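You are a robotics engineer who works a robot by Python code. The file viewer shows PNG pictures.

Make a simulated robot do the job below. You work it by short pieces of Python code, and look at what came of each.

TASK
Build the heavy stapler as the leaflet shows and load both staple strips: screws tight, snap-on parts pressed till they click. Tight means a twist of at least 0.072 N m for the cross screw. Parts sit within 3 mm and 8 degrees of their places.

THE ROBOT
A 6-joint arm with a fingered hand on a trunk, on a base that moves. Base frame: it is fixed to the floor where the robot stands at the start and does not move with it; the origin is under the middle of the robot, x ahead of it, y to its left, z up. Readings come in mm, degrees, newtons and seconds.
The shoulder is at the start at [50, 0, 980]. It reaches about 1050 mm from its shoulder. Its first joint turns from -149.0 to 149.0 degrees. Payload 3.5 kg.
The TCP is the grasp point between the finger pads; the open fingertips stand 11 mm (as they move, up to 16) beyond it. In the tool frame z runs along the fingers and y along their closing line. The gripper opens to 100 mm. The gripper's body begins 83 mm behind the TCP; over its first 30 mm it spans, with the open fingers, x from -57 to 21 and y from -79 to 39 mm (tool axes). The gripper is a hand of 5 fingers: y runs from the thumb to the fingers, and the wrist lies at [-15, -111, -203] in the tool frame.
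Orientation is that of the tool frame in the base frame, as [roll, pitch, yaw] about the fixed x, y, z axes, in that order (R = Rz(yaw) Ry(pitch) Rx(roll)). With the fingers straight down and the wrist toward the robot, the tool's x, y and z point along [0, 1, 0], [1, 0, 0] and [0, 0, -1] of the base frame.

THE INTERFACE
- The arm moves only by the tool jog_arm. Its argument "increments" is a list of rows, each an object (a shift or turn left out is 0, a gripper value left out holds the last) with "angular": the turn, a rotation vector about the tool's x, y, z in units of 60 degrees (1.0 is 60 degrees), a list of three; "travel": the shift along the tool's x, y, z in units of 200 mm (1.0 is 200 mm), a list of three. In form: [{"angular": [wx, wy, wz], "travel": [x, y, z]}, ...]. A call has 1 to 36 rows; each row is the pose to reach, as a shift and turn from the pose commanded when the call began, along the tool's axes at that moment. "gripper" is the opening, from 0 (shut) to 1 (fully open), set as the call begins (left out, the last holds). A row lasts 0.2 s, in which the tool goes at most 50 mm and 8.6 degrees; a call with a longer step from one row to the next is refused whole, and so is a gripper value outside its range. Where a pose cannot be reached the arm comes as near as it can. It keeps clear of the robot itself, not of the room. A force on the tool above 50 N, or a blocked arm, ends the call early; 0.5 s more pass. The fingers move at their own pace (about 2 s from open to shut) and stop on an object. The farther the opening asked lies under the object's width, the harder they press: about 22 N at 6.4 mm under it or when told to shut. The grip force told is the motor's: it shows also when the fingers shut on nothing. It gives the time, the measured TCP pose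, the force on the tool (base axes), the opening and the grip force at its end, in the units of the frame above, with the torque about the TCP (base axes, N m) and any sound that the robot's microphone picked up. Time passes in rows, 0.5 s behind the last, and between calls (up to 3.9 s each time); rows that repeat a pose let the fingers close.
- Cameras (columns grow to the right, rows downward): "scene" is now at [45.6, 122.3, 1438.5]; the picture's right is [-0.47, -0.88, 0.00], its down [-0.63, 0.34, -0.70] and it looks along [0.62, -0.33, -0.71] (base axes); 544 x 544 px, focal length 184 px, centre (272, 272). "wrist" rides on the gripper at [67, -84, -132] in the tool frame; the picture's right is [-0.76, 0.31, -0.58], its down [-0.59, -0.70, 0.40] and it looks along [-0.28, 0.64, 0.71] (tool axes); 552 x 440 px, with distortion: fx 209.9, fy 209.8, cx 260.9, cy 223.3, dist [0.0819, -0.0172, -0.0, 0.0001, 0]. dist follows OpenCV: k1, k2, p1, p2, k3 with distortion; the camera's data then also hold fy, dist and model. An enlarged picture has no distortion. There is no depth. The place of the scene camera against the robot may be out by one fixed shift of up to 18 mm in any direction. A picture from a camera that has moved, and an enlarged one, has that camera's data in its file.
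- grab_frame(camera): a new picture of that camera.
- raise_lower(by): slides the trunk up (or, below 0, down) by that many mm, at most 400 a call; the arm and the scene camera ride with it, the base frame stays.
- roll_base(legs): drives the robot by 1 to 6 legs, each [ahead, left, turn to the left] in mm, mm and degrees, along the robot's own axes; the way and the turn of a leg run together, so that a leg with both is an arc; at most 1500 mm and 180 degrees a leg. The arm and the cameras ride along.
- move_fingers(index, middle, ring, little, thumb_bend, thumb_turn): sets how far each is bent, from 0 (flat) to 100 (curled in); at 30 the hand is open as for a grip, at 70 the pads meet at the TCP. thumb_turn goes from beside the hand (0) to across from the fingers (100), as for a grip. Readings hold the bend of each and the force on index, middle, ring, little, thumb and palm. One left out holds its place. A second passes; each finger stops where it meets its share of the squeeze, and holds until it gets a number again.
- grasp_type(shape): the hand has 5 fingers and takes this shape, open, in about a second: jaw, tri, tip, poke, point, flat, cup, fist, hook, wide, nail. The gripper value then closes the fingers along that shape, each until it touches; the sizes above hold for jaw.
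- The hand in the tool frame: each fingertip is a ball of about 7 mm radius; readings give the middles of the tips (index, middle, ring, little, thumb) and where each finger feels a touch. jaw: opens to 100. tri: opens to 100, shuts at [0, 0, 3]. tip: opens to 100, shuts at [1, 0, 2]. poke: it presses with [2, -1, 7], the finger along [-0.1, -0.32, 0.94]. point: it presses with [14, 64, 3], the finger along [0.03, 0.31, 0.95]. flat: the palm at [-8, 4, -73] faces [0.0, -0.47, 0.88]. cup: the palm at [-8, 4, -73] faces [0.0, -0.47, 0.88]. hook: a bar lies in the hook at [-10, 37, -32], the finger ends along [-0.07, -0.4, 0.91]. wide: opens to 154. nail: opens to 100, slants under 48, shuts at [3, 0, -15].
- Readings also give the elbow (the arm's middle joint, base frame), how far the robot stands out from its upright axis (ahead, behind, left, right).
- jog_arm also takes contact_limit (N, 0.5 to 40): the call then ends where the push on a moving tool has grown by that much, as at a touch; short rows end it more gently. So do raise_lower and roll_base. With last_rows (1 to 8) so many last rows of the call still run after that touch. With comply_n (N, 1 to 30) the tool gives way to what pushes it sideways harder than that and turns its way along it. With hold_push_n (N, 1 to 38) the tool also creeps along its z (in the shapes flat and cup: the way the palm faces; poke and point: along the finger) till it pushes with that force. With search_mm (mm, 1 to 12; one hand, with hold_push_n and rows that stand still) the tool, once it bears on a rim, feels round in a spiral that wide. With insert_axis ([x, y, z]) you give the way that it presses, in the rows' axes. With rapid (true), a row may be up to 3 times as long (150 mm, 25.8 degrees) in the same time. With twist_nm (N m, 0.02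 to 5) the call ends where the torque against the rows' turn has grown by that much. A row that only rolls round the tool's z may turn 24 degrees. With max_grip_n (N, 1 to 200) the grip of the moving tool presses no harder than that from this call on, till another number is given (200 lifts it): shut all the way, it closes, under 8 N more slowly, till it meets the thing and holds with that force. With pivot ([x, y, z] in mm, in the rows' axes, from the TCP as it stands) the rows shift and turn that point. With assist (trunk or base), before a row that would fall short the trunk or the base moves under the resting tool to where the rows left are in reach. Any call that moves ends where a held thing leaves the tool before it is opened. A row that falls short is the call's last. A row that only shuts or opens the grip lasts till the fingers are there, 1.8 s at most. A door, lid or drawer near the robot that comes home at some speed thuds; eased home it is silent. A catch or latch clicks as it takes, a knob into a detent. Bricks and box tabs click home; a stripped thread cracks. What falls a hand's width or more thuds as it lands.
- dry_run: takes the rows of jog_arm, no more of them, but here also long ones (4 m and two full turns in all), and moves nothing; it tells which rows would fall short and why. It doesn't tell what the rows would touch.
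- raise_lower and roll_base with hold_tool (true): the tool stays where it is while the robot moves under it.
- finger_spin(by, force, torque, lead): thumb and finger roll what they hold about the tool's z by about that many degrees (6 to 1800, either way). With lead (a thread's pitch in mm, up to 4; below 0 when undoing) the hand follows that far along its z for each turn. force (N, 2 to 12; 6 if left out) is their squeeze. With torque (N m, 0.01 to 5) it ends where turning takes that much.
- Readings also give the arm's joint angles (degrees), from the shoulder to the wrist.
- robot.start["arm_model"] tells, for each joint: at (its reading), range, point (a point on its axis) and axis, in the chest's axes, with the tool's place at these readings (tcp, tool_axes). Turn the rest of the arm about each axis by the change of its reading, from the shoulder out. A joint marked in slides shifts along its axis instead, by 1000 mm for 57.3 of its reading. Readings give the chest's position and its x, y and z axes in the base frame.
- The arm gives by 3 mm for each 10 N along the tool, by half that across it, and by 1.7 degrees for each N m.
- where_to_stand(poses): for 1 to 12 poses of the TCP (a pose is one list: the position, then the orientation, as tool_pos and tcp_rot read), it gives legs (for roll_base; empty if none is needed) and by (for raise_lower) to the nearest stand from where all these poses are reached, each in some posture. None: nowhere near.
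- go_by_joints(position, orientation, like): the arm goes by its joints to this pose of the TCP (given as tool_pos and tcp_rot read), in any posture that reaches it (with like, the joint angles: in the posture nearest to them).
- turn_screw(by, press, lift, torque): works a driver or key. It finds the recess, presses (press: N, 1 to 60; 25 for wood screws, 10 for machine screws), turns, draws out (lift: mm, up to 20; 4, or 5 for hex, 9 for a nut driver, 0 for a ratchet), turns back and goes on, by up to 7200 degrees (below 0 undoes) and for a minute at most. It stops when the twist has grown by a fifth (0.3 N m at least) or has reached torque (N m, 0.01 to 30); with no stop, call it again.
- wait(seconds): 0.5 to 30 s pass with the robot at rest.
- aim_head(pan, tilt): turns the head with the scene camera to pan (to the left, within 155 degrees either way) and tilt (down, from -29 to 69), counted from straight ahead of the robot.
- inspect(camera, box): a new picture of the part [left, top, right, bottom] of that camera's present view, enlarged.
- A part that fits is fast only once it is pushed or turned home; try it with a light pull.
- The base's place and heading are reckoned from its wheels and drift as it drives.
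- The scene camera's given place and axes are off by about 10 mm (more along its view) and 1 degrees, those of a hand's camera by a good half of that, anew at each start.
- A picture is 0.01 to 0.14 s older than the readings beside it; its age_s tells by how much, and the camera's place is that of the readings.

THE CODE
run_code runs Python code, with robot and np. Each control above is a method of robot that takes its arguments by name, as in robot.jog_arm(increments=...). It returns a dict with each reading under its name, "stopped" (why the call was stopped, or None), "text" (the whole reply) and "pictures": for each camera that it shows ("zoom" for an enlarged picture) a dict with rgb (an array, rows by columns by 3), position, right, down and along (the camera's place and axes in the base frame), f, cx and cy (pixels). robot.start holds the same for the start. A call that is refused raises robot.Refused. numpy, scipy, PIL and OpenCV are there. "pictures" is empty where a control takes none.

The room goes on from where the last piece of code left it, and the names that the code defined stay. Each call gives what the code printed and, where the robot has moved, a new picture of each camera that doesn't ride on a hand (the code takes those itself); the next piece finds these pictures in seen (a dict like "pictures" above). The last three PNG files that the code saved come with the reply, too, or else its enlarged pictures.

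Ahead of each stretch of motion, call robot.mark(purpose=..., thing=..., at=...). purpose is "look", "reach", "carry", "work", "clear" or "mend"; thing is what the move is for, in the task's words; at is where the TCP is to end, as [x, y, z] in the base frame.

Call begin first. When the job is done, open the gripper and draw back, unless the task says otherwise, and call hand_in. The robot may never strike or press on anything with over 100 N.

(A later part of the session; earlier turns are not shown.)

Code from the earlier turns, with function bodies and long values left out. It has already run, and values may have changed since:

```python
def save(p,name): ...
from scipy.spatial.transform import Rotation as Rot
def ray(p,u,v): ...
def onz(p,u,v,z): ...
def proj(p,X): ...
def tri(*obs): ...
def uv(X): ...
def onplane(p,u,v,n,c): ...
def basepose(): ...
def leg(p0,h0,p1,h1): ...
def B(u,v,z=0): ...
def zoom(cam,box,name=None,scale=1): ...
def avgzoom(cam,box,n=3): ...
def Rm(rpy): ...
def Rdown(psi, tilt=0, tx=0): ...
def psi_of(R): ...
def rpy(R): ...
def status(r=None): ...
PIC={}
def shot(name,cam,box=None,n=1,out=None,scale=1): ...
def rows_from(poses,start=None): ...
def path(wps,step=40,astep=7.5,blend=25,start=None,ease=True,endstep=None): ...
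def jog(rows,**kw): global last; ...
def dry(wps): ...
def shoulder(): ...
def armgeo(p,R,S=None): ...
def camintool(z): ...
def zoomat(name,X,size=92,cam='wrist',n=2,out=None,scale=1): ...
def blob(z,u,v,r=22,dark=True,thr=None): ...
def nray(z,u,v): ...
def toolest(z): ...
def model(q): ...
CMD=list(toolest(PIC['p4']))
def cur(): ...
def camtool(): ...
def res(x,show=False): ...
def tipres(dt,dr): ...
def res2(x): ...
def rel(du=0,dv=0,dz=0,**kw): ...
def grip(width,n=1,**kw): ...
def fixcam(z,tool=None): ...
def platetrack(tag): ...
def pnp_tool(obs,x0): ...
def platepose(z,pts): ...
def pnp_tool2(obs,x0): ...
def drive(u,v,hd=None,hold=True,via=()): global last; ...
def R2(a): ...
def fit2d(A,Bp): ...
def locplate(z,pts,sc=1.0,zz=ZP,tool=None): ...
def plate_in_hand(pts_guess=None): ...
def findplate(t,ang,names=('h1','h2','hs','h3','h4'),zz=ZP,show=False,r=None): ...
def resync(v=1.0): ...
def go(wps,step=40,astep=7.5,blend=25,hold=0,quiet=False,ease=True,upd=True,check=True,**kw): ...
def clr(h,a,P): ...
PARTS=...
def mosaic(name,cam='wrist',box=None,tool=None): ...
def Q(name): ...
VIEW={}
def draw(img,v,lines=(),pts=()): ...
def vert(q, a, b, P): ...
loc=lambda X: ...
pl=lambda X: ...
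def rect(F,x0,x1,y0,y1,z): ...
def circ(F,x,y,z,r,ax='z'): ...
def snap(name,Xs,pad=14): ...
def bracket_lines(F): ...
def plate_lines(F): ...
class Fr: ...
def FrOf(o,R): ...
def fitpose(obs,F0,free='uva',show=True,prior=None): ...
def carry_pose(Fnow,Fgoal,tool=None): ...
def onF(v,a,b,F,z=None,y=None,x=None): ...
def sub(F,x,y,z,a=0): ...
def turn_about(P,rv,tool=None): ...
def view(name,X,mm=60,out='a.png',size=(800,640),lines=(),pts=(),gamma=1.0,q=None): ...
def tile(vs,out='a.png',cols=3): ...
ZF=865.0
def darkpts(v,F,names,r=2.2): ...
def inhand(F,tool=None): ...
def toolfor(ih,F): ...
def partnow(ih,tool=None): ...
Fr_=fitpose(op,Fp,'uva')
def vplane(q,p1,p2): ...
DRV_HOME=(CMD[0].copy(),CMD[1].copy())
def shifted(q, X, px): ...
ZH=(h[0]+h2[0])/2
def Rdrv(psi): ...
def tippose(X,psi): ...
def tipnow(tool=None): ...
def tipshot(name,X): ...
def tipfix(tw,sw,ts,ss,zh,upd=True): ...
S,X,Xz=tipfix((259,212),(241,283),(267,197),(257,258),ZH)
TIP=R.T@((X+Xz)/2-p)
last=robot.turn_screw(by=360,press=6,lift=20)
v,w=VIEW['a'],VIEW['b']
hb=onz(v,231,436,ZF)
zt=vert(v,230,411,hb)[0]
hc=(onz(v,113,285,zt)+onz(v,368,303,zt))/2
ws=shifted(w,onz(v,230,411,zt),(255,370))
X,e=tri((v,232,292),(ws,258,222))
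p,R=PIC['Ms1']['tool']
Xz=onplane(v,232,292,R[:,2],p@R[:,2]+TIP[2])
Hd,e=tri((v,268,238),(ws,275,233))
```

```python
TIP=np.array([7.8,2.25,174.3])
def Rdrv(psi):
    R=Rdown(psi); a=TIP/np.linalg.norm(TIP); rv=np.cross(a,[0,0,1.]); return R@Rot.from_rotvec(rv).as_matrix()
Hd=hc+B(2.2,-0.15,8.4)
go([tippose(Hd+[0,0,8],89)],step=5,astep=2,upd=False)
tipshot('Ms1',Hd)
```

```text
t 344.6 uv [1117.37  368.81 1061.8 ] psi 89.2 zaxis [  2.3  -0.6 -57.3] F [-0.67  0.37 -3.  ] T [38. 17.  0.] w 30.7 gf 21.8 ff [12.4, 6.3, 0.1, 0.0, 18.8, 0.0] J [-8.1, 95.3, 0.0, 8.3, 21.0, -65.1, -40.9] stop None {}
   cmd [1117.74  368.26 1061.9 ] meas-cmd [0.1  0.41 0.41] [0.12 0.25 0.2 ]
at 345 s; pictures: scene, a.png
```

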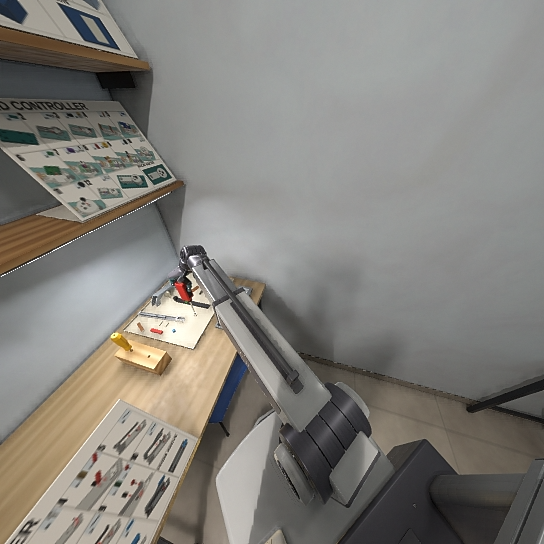

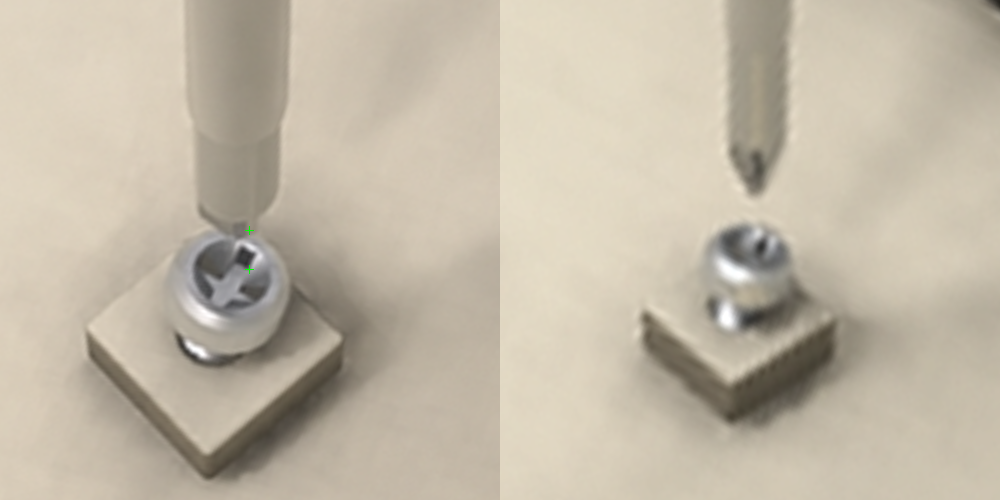

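```python
S,X,Xz=tipfix((234,230),(232,274),(254,192),(251,244),879.4)
p,R=PIC['Ms1']['tool']; TIP=R.T@(Xz-p); Hd=S.copy()
go([tippose(Hd+[0,0,6],45)],step=5,astep=7,upd=False)
tipshot('Ms1',Hd)
```

```text
target [1116.52  368.86  879.4 ] tip-target tri [0.68 0.44 7.  ] [0.0, 0.0] fixed length [0.29 0.07 8.41] tip in tool [  7.75   2.53 175.72] [  8.07   2.14 174.3 ]
t 346.6 uv [1118.17  368.92 1061.7 ] psi 44.9 zaxis [  1.3  -2.4 -57.2] F [-0.18  0.24 -2.4 ] T [ 20. -10.  10.] w 30.7 gf 21.9 ff [12.4, 6.4, 0.2, 0.1, 18.7, 0.1] J [-15.6, 95.3, 0.0, 7.2, -12.6, -61.1, 17.2] stop None {}
   cmd [1116.52  368.86 1059.9 ] meas-cmd [2.27 0.42 1.9 ] [ 0.03  0.12 -0.09]
at 347 s; pictures: scene, a.png
```

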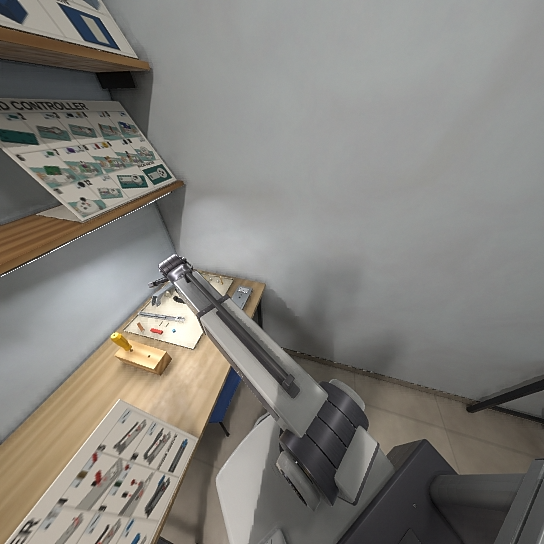

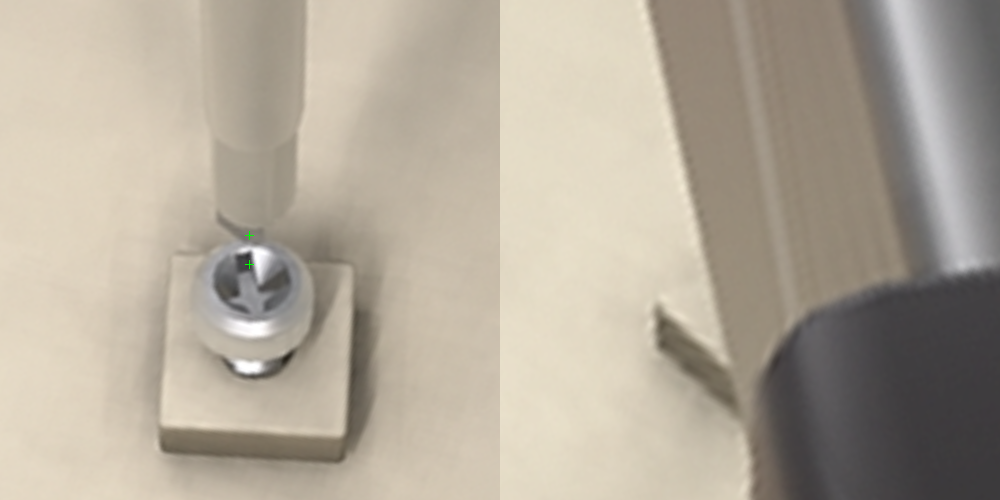

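```python
v=VIEW['a']; fw=np.r_[v['along'][:2],0]; fw/=np.linalg.norm(fw)
p0_=CMD[0]+0.3*v['right']-0.5*fw
go([(p0_-[0,0,3],CMD[1]),(p0_-[0,0,12],CMD[1])],step=1.5,blend=0,ease=False,upd=False,contact_limit=2.5)
print('tip z',tipnow()[2])
snap('Ms1',[tipnow()],pad=10); view('Ms1',tipnow(),36,'a.png',size=(500,500))
```

```text
t 348.9 uv [1117.05  369.06 1051.9 ] psi 45.1 zaxis [  1.2  -2.5 -57.2] F [-0.37  0.47 -1.8 ] T [ 12. -16.  50.] w 30.7 gf 21.9 ff [12.5, 6.4, 0.1, 0.0, 18.8, 0.0] J [-15.7, 94.4, 0.0, 7.2, -12.7, -60.3, 17.4] stop stopped in row 9: the force on the tool changed by as much as was asked; the commanded pose now lies on the row's line, as far along as the tool got {}
   cmd [1116.94  369.37 1052.42] meas-cmd [0. 0. 0.] [0. 0. 0.]
tip z 877.9160963544745
at 349 s; pictures: scene, a.png
```

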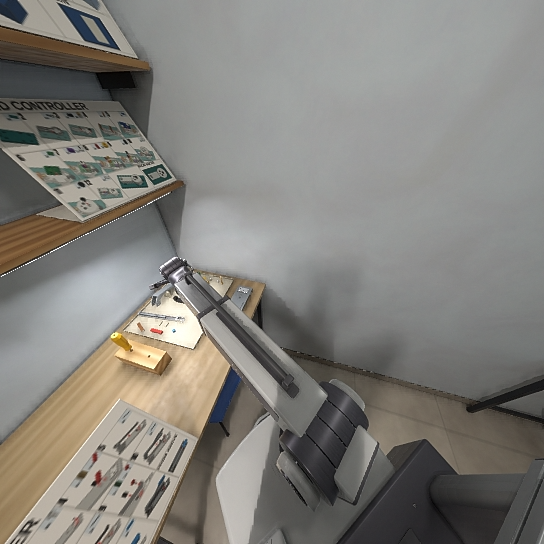

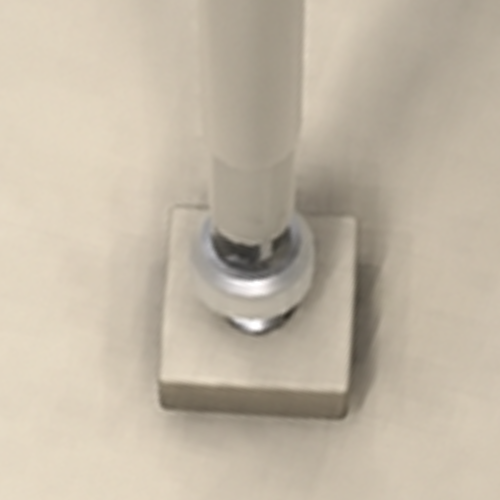

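```python
p0_=CMD[0].copy()
go([(p0_-1.8*fw-[0,0,0.8],CMD[1]),(p0_-2.0*fw-[0,0,2.2],CMD[1])],step=0.7,blend=0,ease=False,upd=False)
snap('Ms1',[tipnow()],pad=10); va_=view('Ms1',tipnow(),36,None,size=(500,500))
robot.mark(purpose='carry',thing='screw 1',at=list(Fr_(41.4,28,190)))
go([(CMD[0]+[0,0,22],CMD[1])],step=4,upd=False)
snap('Ms1',[tipnow(),tipnow()-[0,0,20]],pad=10); vb_=view('Ms1',tipnow()-[0,0,8],36,None,size=(500,500)); tile([va_,vb_],cols=2)
```

```text
t 350.1 uv [1113.36  368.6  1050.3 ] psi 45.0 zaxis [  1.4  -2.3 -57.2] F [0.38 0.17 0.5 ] T [ 31. -39.   0.] w 31.0 gf 22.3 ff [12.6, 6.4, 0.2, 0.1, 18.9, 0.0] J [-15.9, 94.3, 0.0, 7.0, -12.9, -60.1, 17.7] stop None {}
   cmd [1114.94  369.23 1050.22] meas-cmd [-0.75 -1.12  0.13] [ 0.1  -0.13 -0.13]
t 351.8 uv [1112.84  369.59 1072.4 ] psi 45.1 zaxis [  1.2  -2.3 -57.2] F [ 0.18 -0.24 -3.9 ] T [-22.  -4.   0.] w 31.0 gf 22.3 ff [12.3, 6.4, 0.1, 0.0, 18.8, 0.0] J [-15.9, 96.3, 0.0, 7.2, -12.6, -62.1, 17.2] stop None {}
   cmd [1114.94  369.23 1072.22] meas-cmd [-1.01 -0.19  0.11] [ 0.02  0.04 -0.01]
at 352 s; pictures: scene, a.png
```

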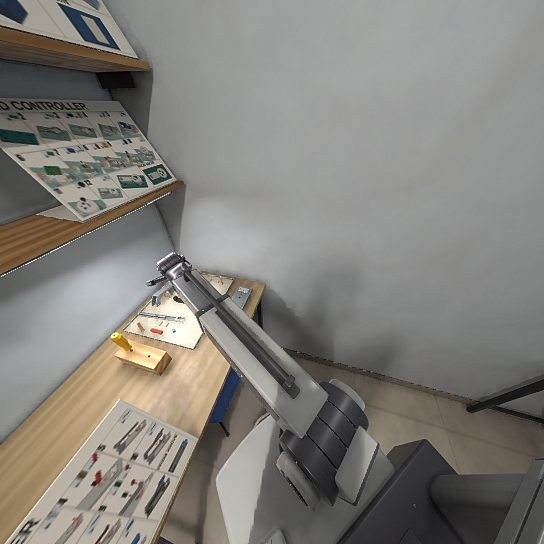

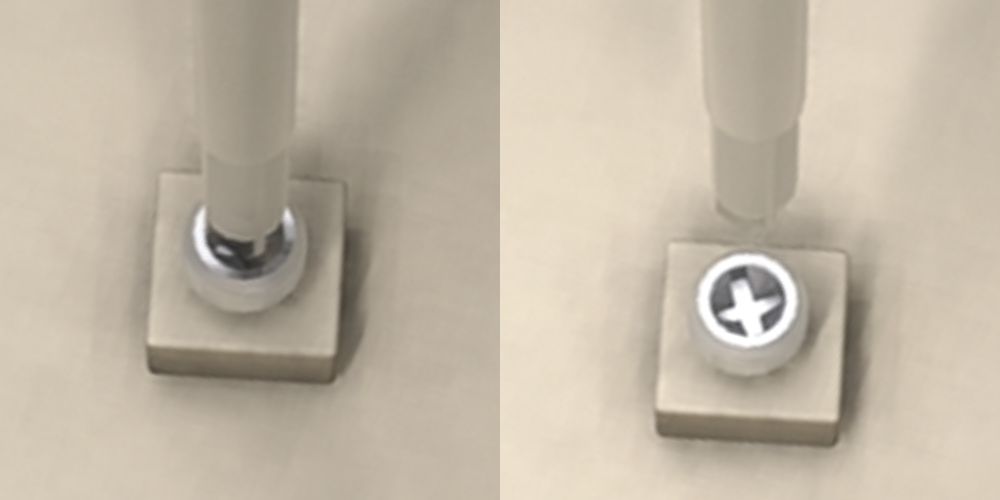

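```python
v=vb_; S=onz(v,248,298,879); p,R=PIC['Ms1']['tool']; Xz=onplane(v,258,228,R[:,2],p@R[:,2]+174.5); print(uv(Xz-S),R.T@(Xz-p))
TIP=R.T@(Xz-p); p0_=CMD[0]+np.r_[(S-Xz)[:2],0]; dz=Xz[2]-879
robot.mark(purpose='work',thing='screw 1',at=list(p0_-[0,0,dz+3]))
go([(p0_-[0,0,dz-3],CMD[1])],step=6,upd=False,quiet=True)
go([(p0_-[0,0,dz+4.8],CMD[1])],step=1.5,ease=False,upd=False,contact_limit=6,hold=1)
print('tip z',tipnow(camtool())[2])
snap('Ms1',[tipnow()],pad=10); va_=view('Ms1',tipnow(),24,None,size=(500,500))
go([(CMD[0]+[0,0,5],CMD[1]),(CMD[0]+[0,0,14],CMD[1])],step=1.5,blend=0,ease=False,upd=False)
snap('Ms1',[tipnow(),tipnow()-[0,0,20]],pad=10); vb_=view('Ms1',tipnow()-[0,0,5],30,None,size=(500,500)); tile([va_,vb_],cols=2)
```

```text
[-1.44 -0.81 18.65] [  7.8    1.68 174.5 ]
t 355.1 uv [1115.25  368.93 1052.3 ] psi 45.1 zaxis [  1.2  -2.3 -57.2] F [-0.42  0.05  2.6 ] T [-40.  19.   0.] w 31.1 gf 21.9 ff [12.7, 6.5, 0.1, 0.0, 19.3, 0.0] J [-15.7, 94.3, 0.0, 7.2, -12.7, -60.2, 17.4] stop None {}
   cmd [1116.38  370.05 1048.77] meas-cmd [-0.58 -0.74  3.02] [ 0.    0.02 -0.02]
tip z 877.1123166243428
t 357.7 uv [1116.59  368.83 1062.9 ] psi 45.1 zaxis [  1.2  -2.3 -57.2] F [-0.58 -0.07 -3.7 ] T [-11. -34. -10.] w 31.1 gf 21.8 ff [12.4, 6.4, 0.1, 0.1, 18.8, 0.1] J [-15.8, 95.4, 0.0, 7.2, -12.6, -61.2, 17.2] stop None {}
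   cmd [1116.38  370.05 1062.77] meas-cmd [ 0.41 -0.81 -0.27] [ 0.04  0.02 -0.01]
at 358 s; pictures: scene, a.png
```

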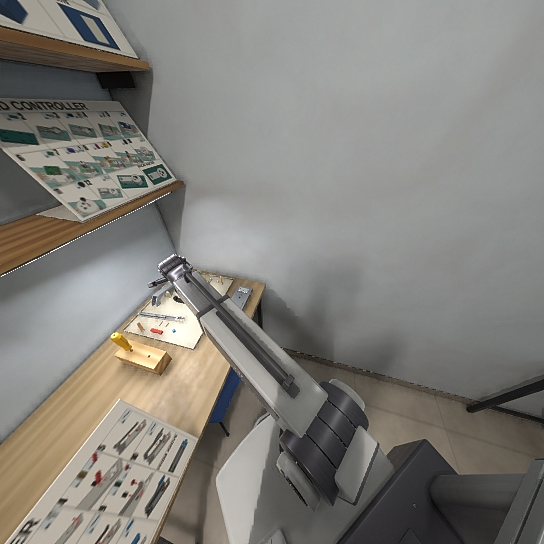

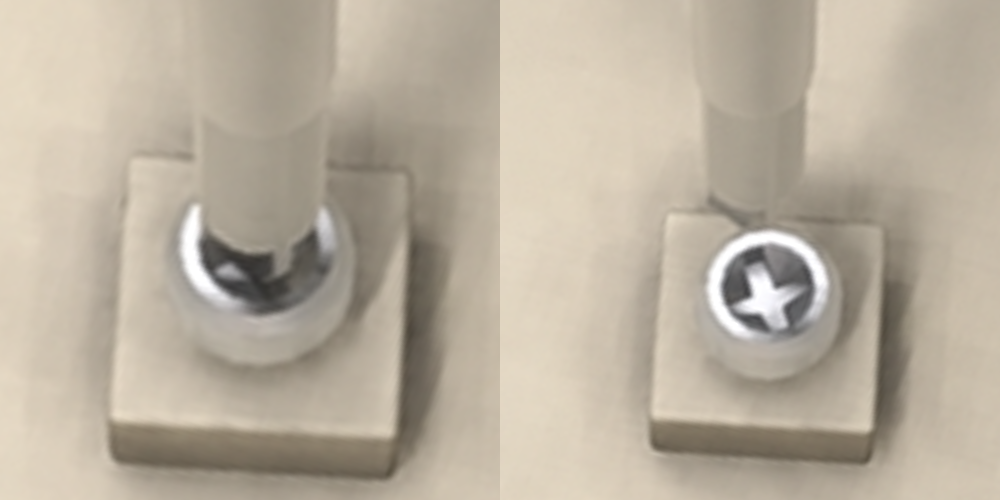

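```python
v=vb_; S=onz(v,267,283,879); p,R=PIC['Ms1']['tool']; Xz=onplane(v,261,224,R[:,2],p@R[:,2]+174.5); print(uv(Xz-S),R.T@(Xz-p))
TIP=R.T@(Xz-p); p0_=CMD[0]+np.r_[(S-Xz)[:2],0]*0.8; dz=Xz[2]-879
go([(p0_-[0,0,dz-2],CMD[1]),(p0_-[0,0,dz+4.2],CMD[1])],step=2,blend=0,ease=False,upd=False,quiet=True)
print('tip z',tipnow(camtool())[2],last['ft_force'])
P=tipnow(); T0=tuple(CMD)
for a in (18,-18,0):
    go([turn_about(P,[0,0,a],T0)],astep=6,ease=False,upd=False,quiet=True); print(a,'tip z',tipnow(camtool())[2],last['ft_force'],last['wrist_torque'])
    if a==18: snap('Ms1',[tipnow()],pad=10); vc_=view('Ms1',tipnow(),24,None,size=(400,400))
snap('Ms1',[tipnow()],pad=10); va_=view('Ms1',tipnow(),24,None,size=(400,400))
go([(CMD[0]+[0,0,14],CMD[1])],step=2,blend=0,ease=False,upd=False)
snap('Ms1',[tipnow(),tipnow()-[0,0,20]],pad=10); vb_=view('Ms1',tipnow()-[0,0,5],30,None,size=(400,400)); tile([vc_,va_,vb_],cols=3)
```

```text
[0.48 0.42 8.81] [  8.13   1.42 174.5 ]
tip z 876.1189608873772 [0.7, 0.6, 1.5]
18 tip z 876.5826086061568 [-1.2, 0.1, 0.5] [0.01, 0.02, -0.02]
-18 tip z 877.298765111372 [0.3, -0.3, 0.9] [0.01, -0.01, 0.02]
0 tip z 875.6113692961845 [-0.1, 0.3, 0.8] [0.0, 0.05, -0.01]
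t 365.3 uv [1115.28  369.71 1064.6 ] psi 45.1 zaxis [  1.6  -2.5 -57.2] F [-0.34  0.11 -2.6 ] T [-34.  11. -30.] w 30.9 gf 22.6 ff [12.2, 6.5, 0.1, 0.0, 18.8, 0.1] J [-15.9, 95.6, 0.0, 7.2, -12.9, -61.4, 17.3] stop None {}
   cmd [1115.99  369.71 1063.76] meas-cmd [-0.34 -0.6   0.26] [-0.17 -0.22 -0.01]
at 365 s; pictures: scene, a.png
```

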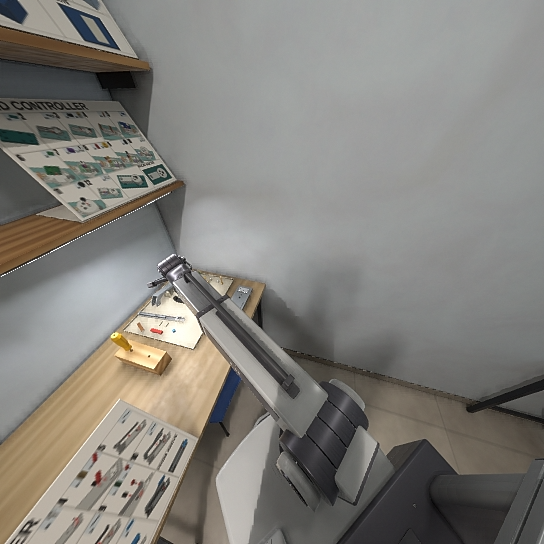

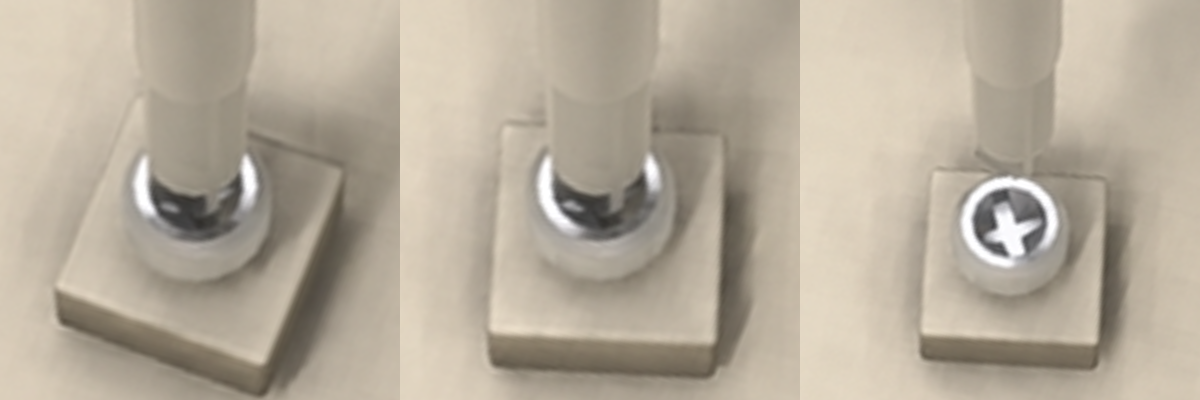

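```python
p0_=CMD[0].copy()
go([(p0_-[0,0,8],CMD[1]),(p0_-[0,0,14],CMD[1])],step=3,blend=0,ease=False,upd=False,quiet=True)
r=jog([{'travel':[0,0,0]}]*8,hold_push_n=11); status(); print(r['text'][-330:]); print([k for k in r if k not in robot.start])
resync(2); print(tipnow()[2])
snap('Ms1',[tipnow()],pad=10); va_=view('Ms1',tipnow(),24,None,size=(400,400))
go([(CMD[0]+[0,0,17],CMD[1])],step=2.5,blend=0,ease=False,upd=False); print(last['text'][-150:])
snap('Ms1',[tipnow(),tipnow()-[0,0,20]],pad=10); vb_=view('Ms1',tipnow()-[0,0,5],30,None,size=(400,400)); tile([va_,vb_],cols=2)
```

```text
t 368.5 uv [1114.62  368.44 1050.6 ] psi 45.1 zaxis [  1.5  -2.5 -57.2] F [0.07 0.56 8.1 ] T [ 45. -41.  40.] w 32.0 gf 22.0 ff [13.9, 6.9, 0.5, 0.0, 21.0, 0.0] J [-15.9, 94.2, 0.0, 7.1, -13.0, -60.0, 17.5] stop None {}
turn about the tool's z of: [100.0, -80.0]
trunk travel left (down, up): [-706.0, 4.0]
robot x, y, heading: [396.9, -649.5, 6.8]
stands out: [797.0, 316.0, 310.0, 317.0]
chest position: [393.5, -649.3, 1210.8]
chest axes: [[0.9929, 0.1191, 0.0012], [-0.1191, 0.9929, -0.0009], [-0.0013, 0.0007, 1.0]]
head pan, tilt: [-30.1, 42.0]
['mean force', 'touch', "joints allow a turn about the tool's z of"]
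876.1976078010275
t 371.0 uv [1116.31  370.01 1063.  ] psi 45.0 zaxis [  1.4  -2.5 -57.2] F [ 0.  0. -4.] T [16. 12.  0.] w 32.1 gf 22.0 ff [13.8, 6.7, 0.6, 0.1, 20.4, 0.0] J [-15.9, 95.4, 0.0, 7.2, -12.9, -61.3, 17.3] stop None {}
   cmd [1114.96  368.12 1067.89] meas-cmd [ 1.42  1.53 -5.18] [-0.09  0.13 -0.1 ]
ition: [394.2, -649.9, 1210.8]
chest axes: [[0.9929, 0.1191, 0.0003], [-0.1191, 0.9929, -0.0011], [-0.0004, 0.001, 1.0]]
head pan, tilt: [-30.1, 42.0]
at 371 s; pictures: scene, a.png
```

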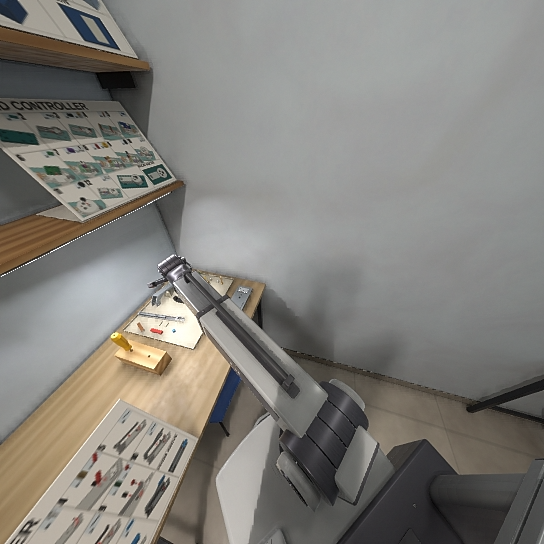

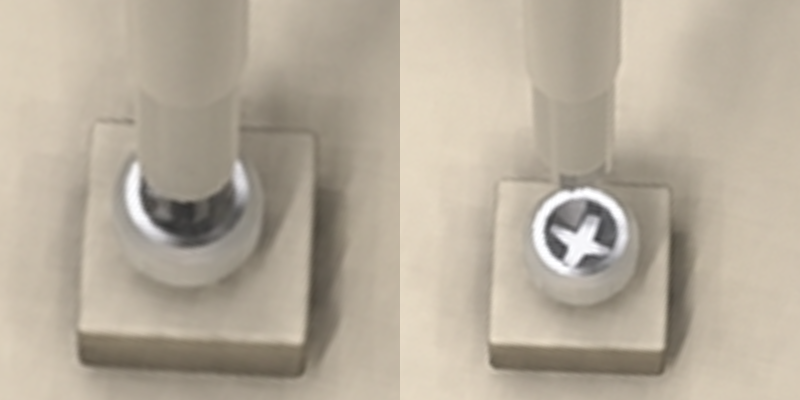

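```python
resync(1)
v=vb_; S=onz(v,182,235,879); p,R=PIC['Ms1']['tool']; Xz=onplane(v,175,188,R[:,2],p@R[:,2]+174.5); print(uv(Xz-S),R.T@(Xz-p),uv(p-CMD[0]))
p0_=CMD[0]+np.r_[(S-Xz)[:2],0]*0.8; dz=Xz[2]-879
go([(p0_-[0,0,dz-2],CMD[1]),(p0_-[0,0,dz+4.6],CMD[1])],step=2,blend=0,ease=False,upd=False,quiet=True,hold=2)
print('tip z',tipnow(camtool())[2],last['ft_force'])
P=tipnow(); snap('Ms1',[P],pad=10); va_=view('Ms1',P,24,None,size=(400,400))
go([(CMD[0]+[0,0,5],CMD[1])],step=1,blend=0,ease=False,upd=False,quiet=True); print('tip z',tipnow(camtool())[2],last['ft_force'])
snap('Ms1',[P],pad=10); vb_=view('Ms1',P,24,None,size=(400,400)); tile([va_,vb_],cols=2)
```

```text
[0.44 0.51 8.98] [  8.64   1.85 174.5 ] [0. 0. 0.]
tip z 876.5502626231721 [0.4, -0.1, -0.4]
tip z 880.1201172761857 [0.0, -0.2, -3.1]
at 374 s; pictures: scene, a.png
```

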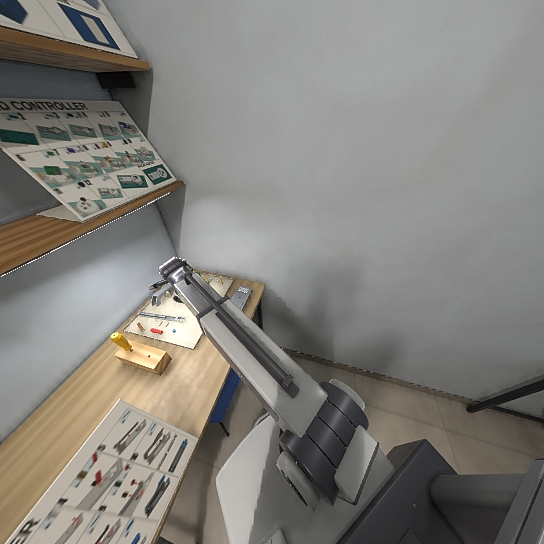

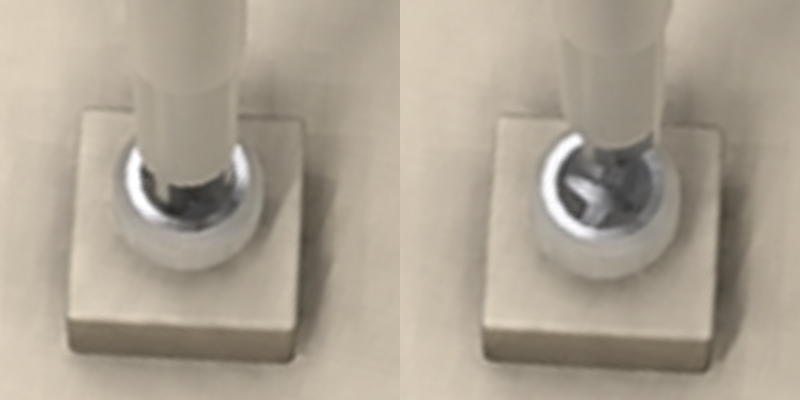

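```python
import inspect
status()
print(last['text'])
```

```text
t 374.2 uv [1114.74  368.78 1055.  ] psi 45.0 zaxis [  1.4  -2.4 -57.2] F [ 0.12 -0.16 -3.1 ] T [-16. -12.   0.] w 33.4 gf 21.9 ff [13.3, 6.8, 0.2, 0.0, 20.1, 0.1] J [-15.9, 94.6, 0.0, 7.1, -13.0, -60.5, 17.5] stop None {}
time_s: 374.2
tool_pos: [1106.5, -392.8, 1055.0]
tcp_rot: [-179.3, 2.7, 97.2]
ft_force: [0.0, -0.2, -3.1]
wrist_torque: [-0.02, 0.0, 0.0]
grip_width: 33.4
gripper_force: 21.9
shape: jaw
bend: [55.0, 54.0, 60.0, 61.0, 55.0, 100.0]
finger forces: [13.3, 6.8, 0.2, 0.0, 20.1, 0.1]
fingertips: [[7.1, 25.7, 3.3], [-11.3, 26.2, 4.2], [-27.9, 19.7, 0.9], [-42.8, 21.3, -10.4], [0.4, -24.6, 1.5]]
touch: [[7.1, 20.9, 4.8], [-10.6, 21.7, 4.2], -, -, [0.5, -20.5, 1.9]]
joint angles: [-15.9, 94.6, 0.0, 7.1, -13.0, -60.5, 17.5]
elbow: [908.7, -450.7, 1252.3]
joints allow a turn about the tool's z of: [100.0, -80.0]
trunk travel left (down, up): [-706.0, 4.0]
robot x, y, heading: [396.9, -649.5, 6.8]
stands out: [797.0, 316.0, 310.0, 317.0]
chest position: [394.3, -649.8, 1210.8]
chest axes: [[0.9929, 0.1191, 0.0003], [-0.1191, 0.9929, -0.0011], [-0.0004, 0.001, 1.0]]
head pan, tilt: [-30.1, 42.0]
at 374 s; pictures: none, as the robot has not moved
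```

```python
shot('sc','scene',out='a.png',scale=2)
shot('wr','wrist',out='b.png',scale=2)
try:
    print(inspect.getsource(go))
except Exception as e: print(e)
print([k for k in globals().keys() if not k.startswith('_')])
print(PARTS)
print(DRV_HOME)
```

```text
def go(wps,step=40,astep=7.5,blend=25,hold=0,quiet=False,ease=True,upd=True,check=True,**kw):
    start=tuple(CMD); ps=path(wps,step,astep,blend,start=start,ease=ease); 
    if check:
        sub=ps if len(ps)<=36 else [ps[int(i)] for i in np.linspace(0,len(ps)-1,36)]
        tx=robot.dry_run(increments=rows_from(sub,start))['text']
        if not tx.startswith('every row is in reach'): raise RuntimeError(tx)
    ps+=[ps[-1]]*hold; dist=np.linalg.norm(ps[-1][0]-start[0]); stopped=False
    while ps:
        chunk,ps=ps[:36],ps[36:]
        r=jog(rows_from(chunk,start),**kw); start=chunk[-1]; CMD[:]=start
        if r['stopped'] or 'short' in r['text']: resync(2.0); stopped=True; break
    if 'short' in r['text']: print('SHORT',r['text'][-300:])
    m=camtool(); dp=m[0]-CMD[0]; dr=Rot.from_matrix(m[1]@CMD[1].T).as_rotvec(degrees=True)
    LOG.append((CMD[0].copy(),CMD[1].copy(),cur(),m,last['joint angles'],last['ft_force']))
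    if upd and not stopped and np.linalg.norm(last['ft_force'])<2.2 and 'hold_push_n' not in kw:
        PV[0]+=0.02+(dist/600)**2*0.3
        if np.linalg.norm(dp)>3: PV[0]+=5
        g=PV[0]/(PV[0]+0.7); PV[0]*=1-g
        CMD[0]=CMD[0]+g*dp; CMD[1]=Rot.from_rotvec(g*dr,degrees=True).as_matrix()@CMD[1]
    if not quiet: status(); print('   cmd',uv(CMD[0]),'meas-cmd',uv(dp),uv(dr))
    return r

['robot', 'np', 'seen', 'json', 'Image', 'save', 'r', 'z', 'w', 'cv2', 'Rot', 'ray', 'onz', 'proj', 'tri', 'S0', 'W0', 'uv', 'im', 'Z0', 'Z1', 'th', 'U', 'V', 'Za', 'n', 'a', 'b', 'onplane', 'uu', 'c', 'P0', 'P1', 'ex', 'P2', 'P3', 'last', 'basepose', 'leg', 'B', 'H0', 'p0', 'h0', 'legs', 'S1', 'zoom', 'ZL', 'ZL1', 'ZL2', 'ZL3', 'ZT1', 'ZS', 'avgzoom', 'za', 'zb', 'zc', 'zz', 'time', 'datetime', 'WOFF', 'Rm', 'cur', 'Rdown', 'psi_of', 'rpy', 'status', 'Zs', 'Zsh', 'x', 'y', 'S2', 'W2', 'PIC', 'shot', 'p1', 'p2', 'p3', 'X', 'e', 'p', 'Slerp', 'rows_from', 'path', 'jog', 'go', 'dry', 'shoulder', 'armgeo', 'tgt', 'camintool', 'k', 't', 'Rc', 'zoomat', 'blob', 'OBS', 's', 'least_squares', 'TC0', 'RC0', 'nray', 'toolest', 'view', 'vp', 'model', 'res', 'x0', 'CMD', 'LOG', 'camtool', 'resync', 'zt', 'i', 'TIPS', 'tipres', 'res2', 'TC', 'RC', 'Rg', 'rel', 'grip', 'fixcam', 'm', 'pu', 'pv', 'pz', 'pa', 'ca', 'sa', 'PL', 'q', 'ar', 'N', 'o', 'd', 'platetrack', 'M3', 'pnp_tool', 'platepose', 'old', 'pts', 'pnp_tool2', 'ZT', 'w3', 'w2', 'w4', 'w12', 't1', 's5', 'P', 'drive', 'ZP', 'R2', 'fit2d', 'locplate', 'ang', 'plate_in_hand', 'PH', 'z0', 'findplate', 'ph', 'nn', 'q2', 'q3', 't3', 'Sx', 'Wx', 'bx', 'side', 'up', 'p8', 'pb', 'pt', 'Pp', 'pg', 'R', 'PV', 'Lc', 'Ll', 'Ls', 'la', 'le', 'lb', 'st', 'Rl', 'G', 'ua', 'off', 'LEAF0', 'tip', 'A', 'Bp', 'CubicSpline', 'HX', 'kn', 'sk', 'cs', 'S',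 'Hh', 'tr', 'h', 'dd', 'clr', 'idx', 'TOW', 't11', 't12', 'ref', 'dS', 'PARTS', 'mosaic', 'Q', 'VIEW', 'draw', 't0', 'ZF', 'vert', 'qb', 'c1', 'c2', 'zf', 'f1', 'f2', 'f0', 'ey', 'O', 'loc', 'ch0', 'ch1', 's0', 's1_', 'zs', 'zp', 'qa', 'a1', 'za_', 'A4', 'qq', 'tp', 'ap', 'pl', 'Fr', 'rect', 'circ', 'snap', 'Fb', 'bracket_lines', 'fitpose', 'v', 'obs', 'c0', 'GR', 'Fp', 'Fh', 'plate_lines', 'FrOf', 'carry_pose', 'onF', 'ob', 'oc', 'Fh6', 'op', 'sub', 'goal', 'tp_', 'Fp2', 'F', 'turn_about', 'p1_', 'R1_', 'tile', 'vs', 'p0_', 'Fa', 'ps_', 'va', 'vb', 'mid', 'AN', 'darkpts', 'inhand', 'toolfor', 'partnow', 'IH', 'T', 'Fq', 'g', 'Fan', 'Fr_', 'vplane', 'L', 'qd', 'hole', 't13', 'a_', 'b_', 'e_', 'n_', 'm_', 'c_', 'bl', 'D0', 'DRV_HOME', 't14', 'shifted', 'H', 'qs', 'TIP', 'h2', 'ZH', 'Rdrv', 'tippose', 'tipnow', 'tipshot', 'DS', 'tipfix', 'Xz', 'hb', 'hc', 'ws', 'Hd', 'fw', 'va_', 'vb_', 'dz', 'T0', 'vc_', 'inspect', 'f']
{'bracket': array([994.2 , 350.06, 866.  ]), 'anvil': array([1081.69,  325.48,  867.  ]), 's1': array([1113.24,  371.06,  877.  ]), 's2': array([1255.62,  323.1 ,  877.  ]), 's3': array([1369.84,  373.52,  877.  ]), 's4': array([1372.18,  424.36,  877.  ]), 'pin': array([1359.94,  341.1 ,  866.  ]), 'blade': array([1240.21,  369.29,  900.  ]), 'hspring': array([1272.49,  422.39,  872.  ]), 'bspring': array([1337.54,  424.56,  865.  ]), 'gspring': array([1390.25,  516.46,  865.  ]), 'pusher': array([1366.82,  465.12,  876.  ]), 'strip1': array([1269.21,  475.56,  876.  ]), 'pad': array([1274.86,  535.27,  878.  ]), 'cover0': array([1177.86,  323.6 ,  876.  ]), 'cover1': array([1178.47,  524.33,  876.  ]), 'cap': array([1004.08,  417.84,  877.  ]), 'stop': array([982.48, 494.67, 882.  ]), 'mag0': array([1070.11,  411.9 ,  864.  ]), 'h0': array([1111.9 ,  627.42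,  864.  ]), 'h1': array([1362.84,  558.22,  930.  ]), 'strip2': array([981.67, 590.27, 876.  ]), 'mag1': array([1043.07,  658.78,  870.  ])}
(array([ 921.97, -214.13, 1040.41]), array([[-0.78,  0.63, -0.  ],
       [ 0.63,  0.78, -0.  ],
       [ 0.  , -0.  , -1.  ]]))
at 374 s; pictures: a.png, b.png
```

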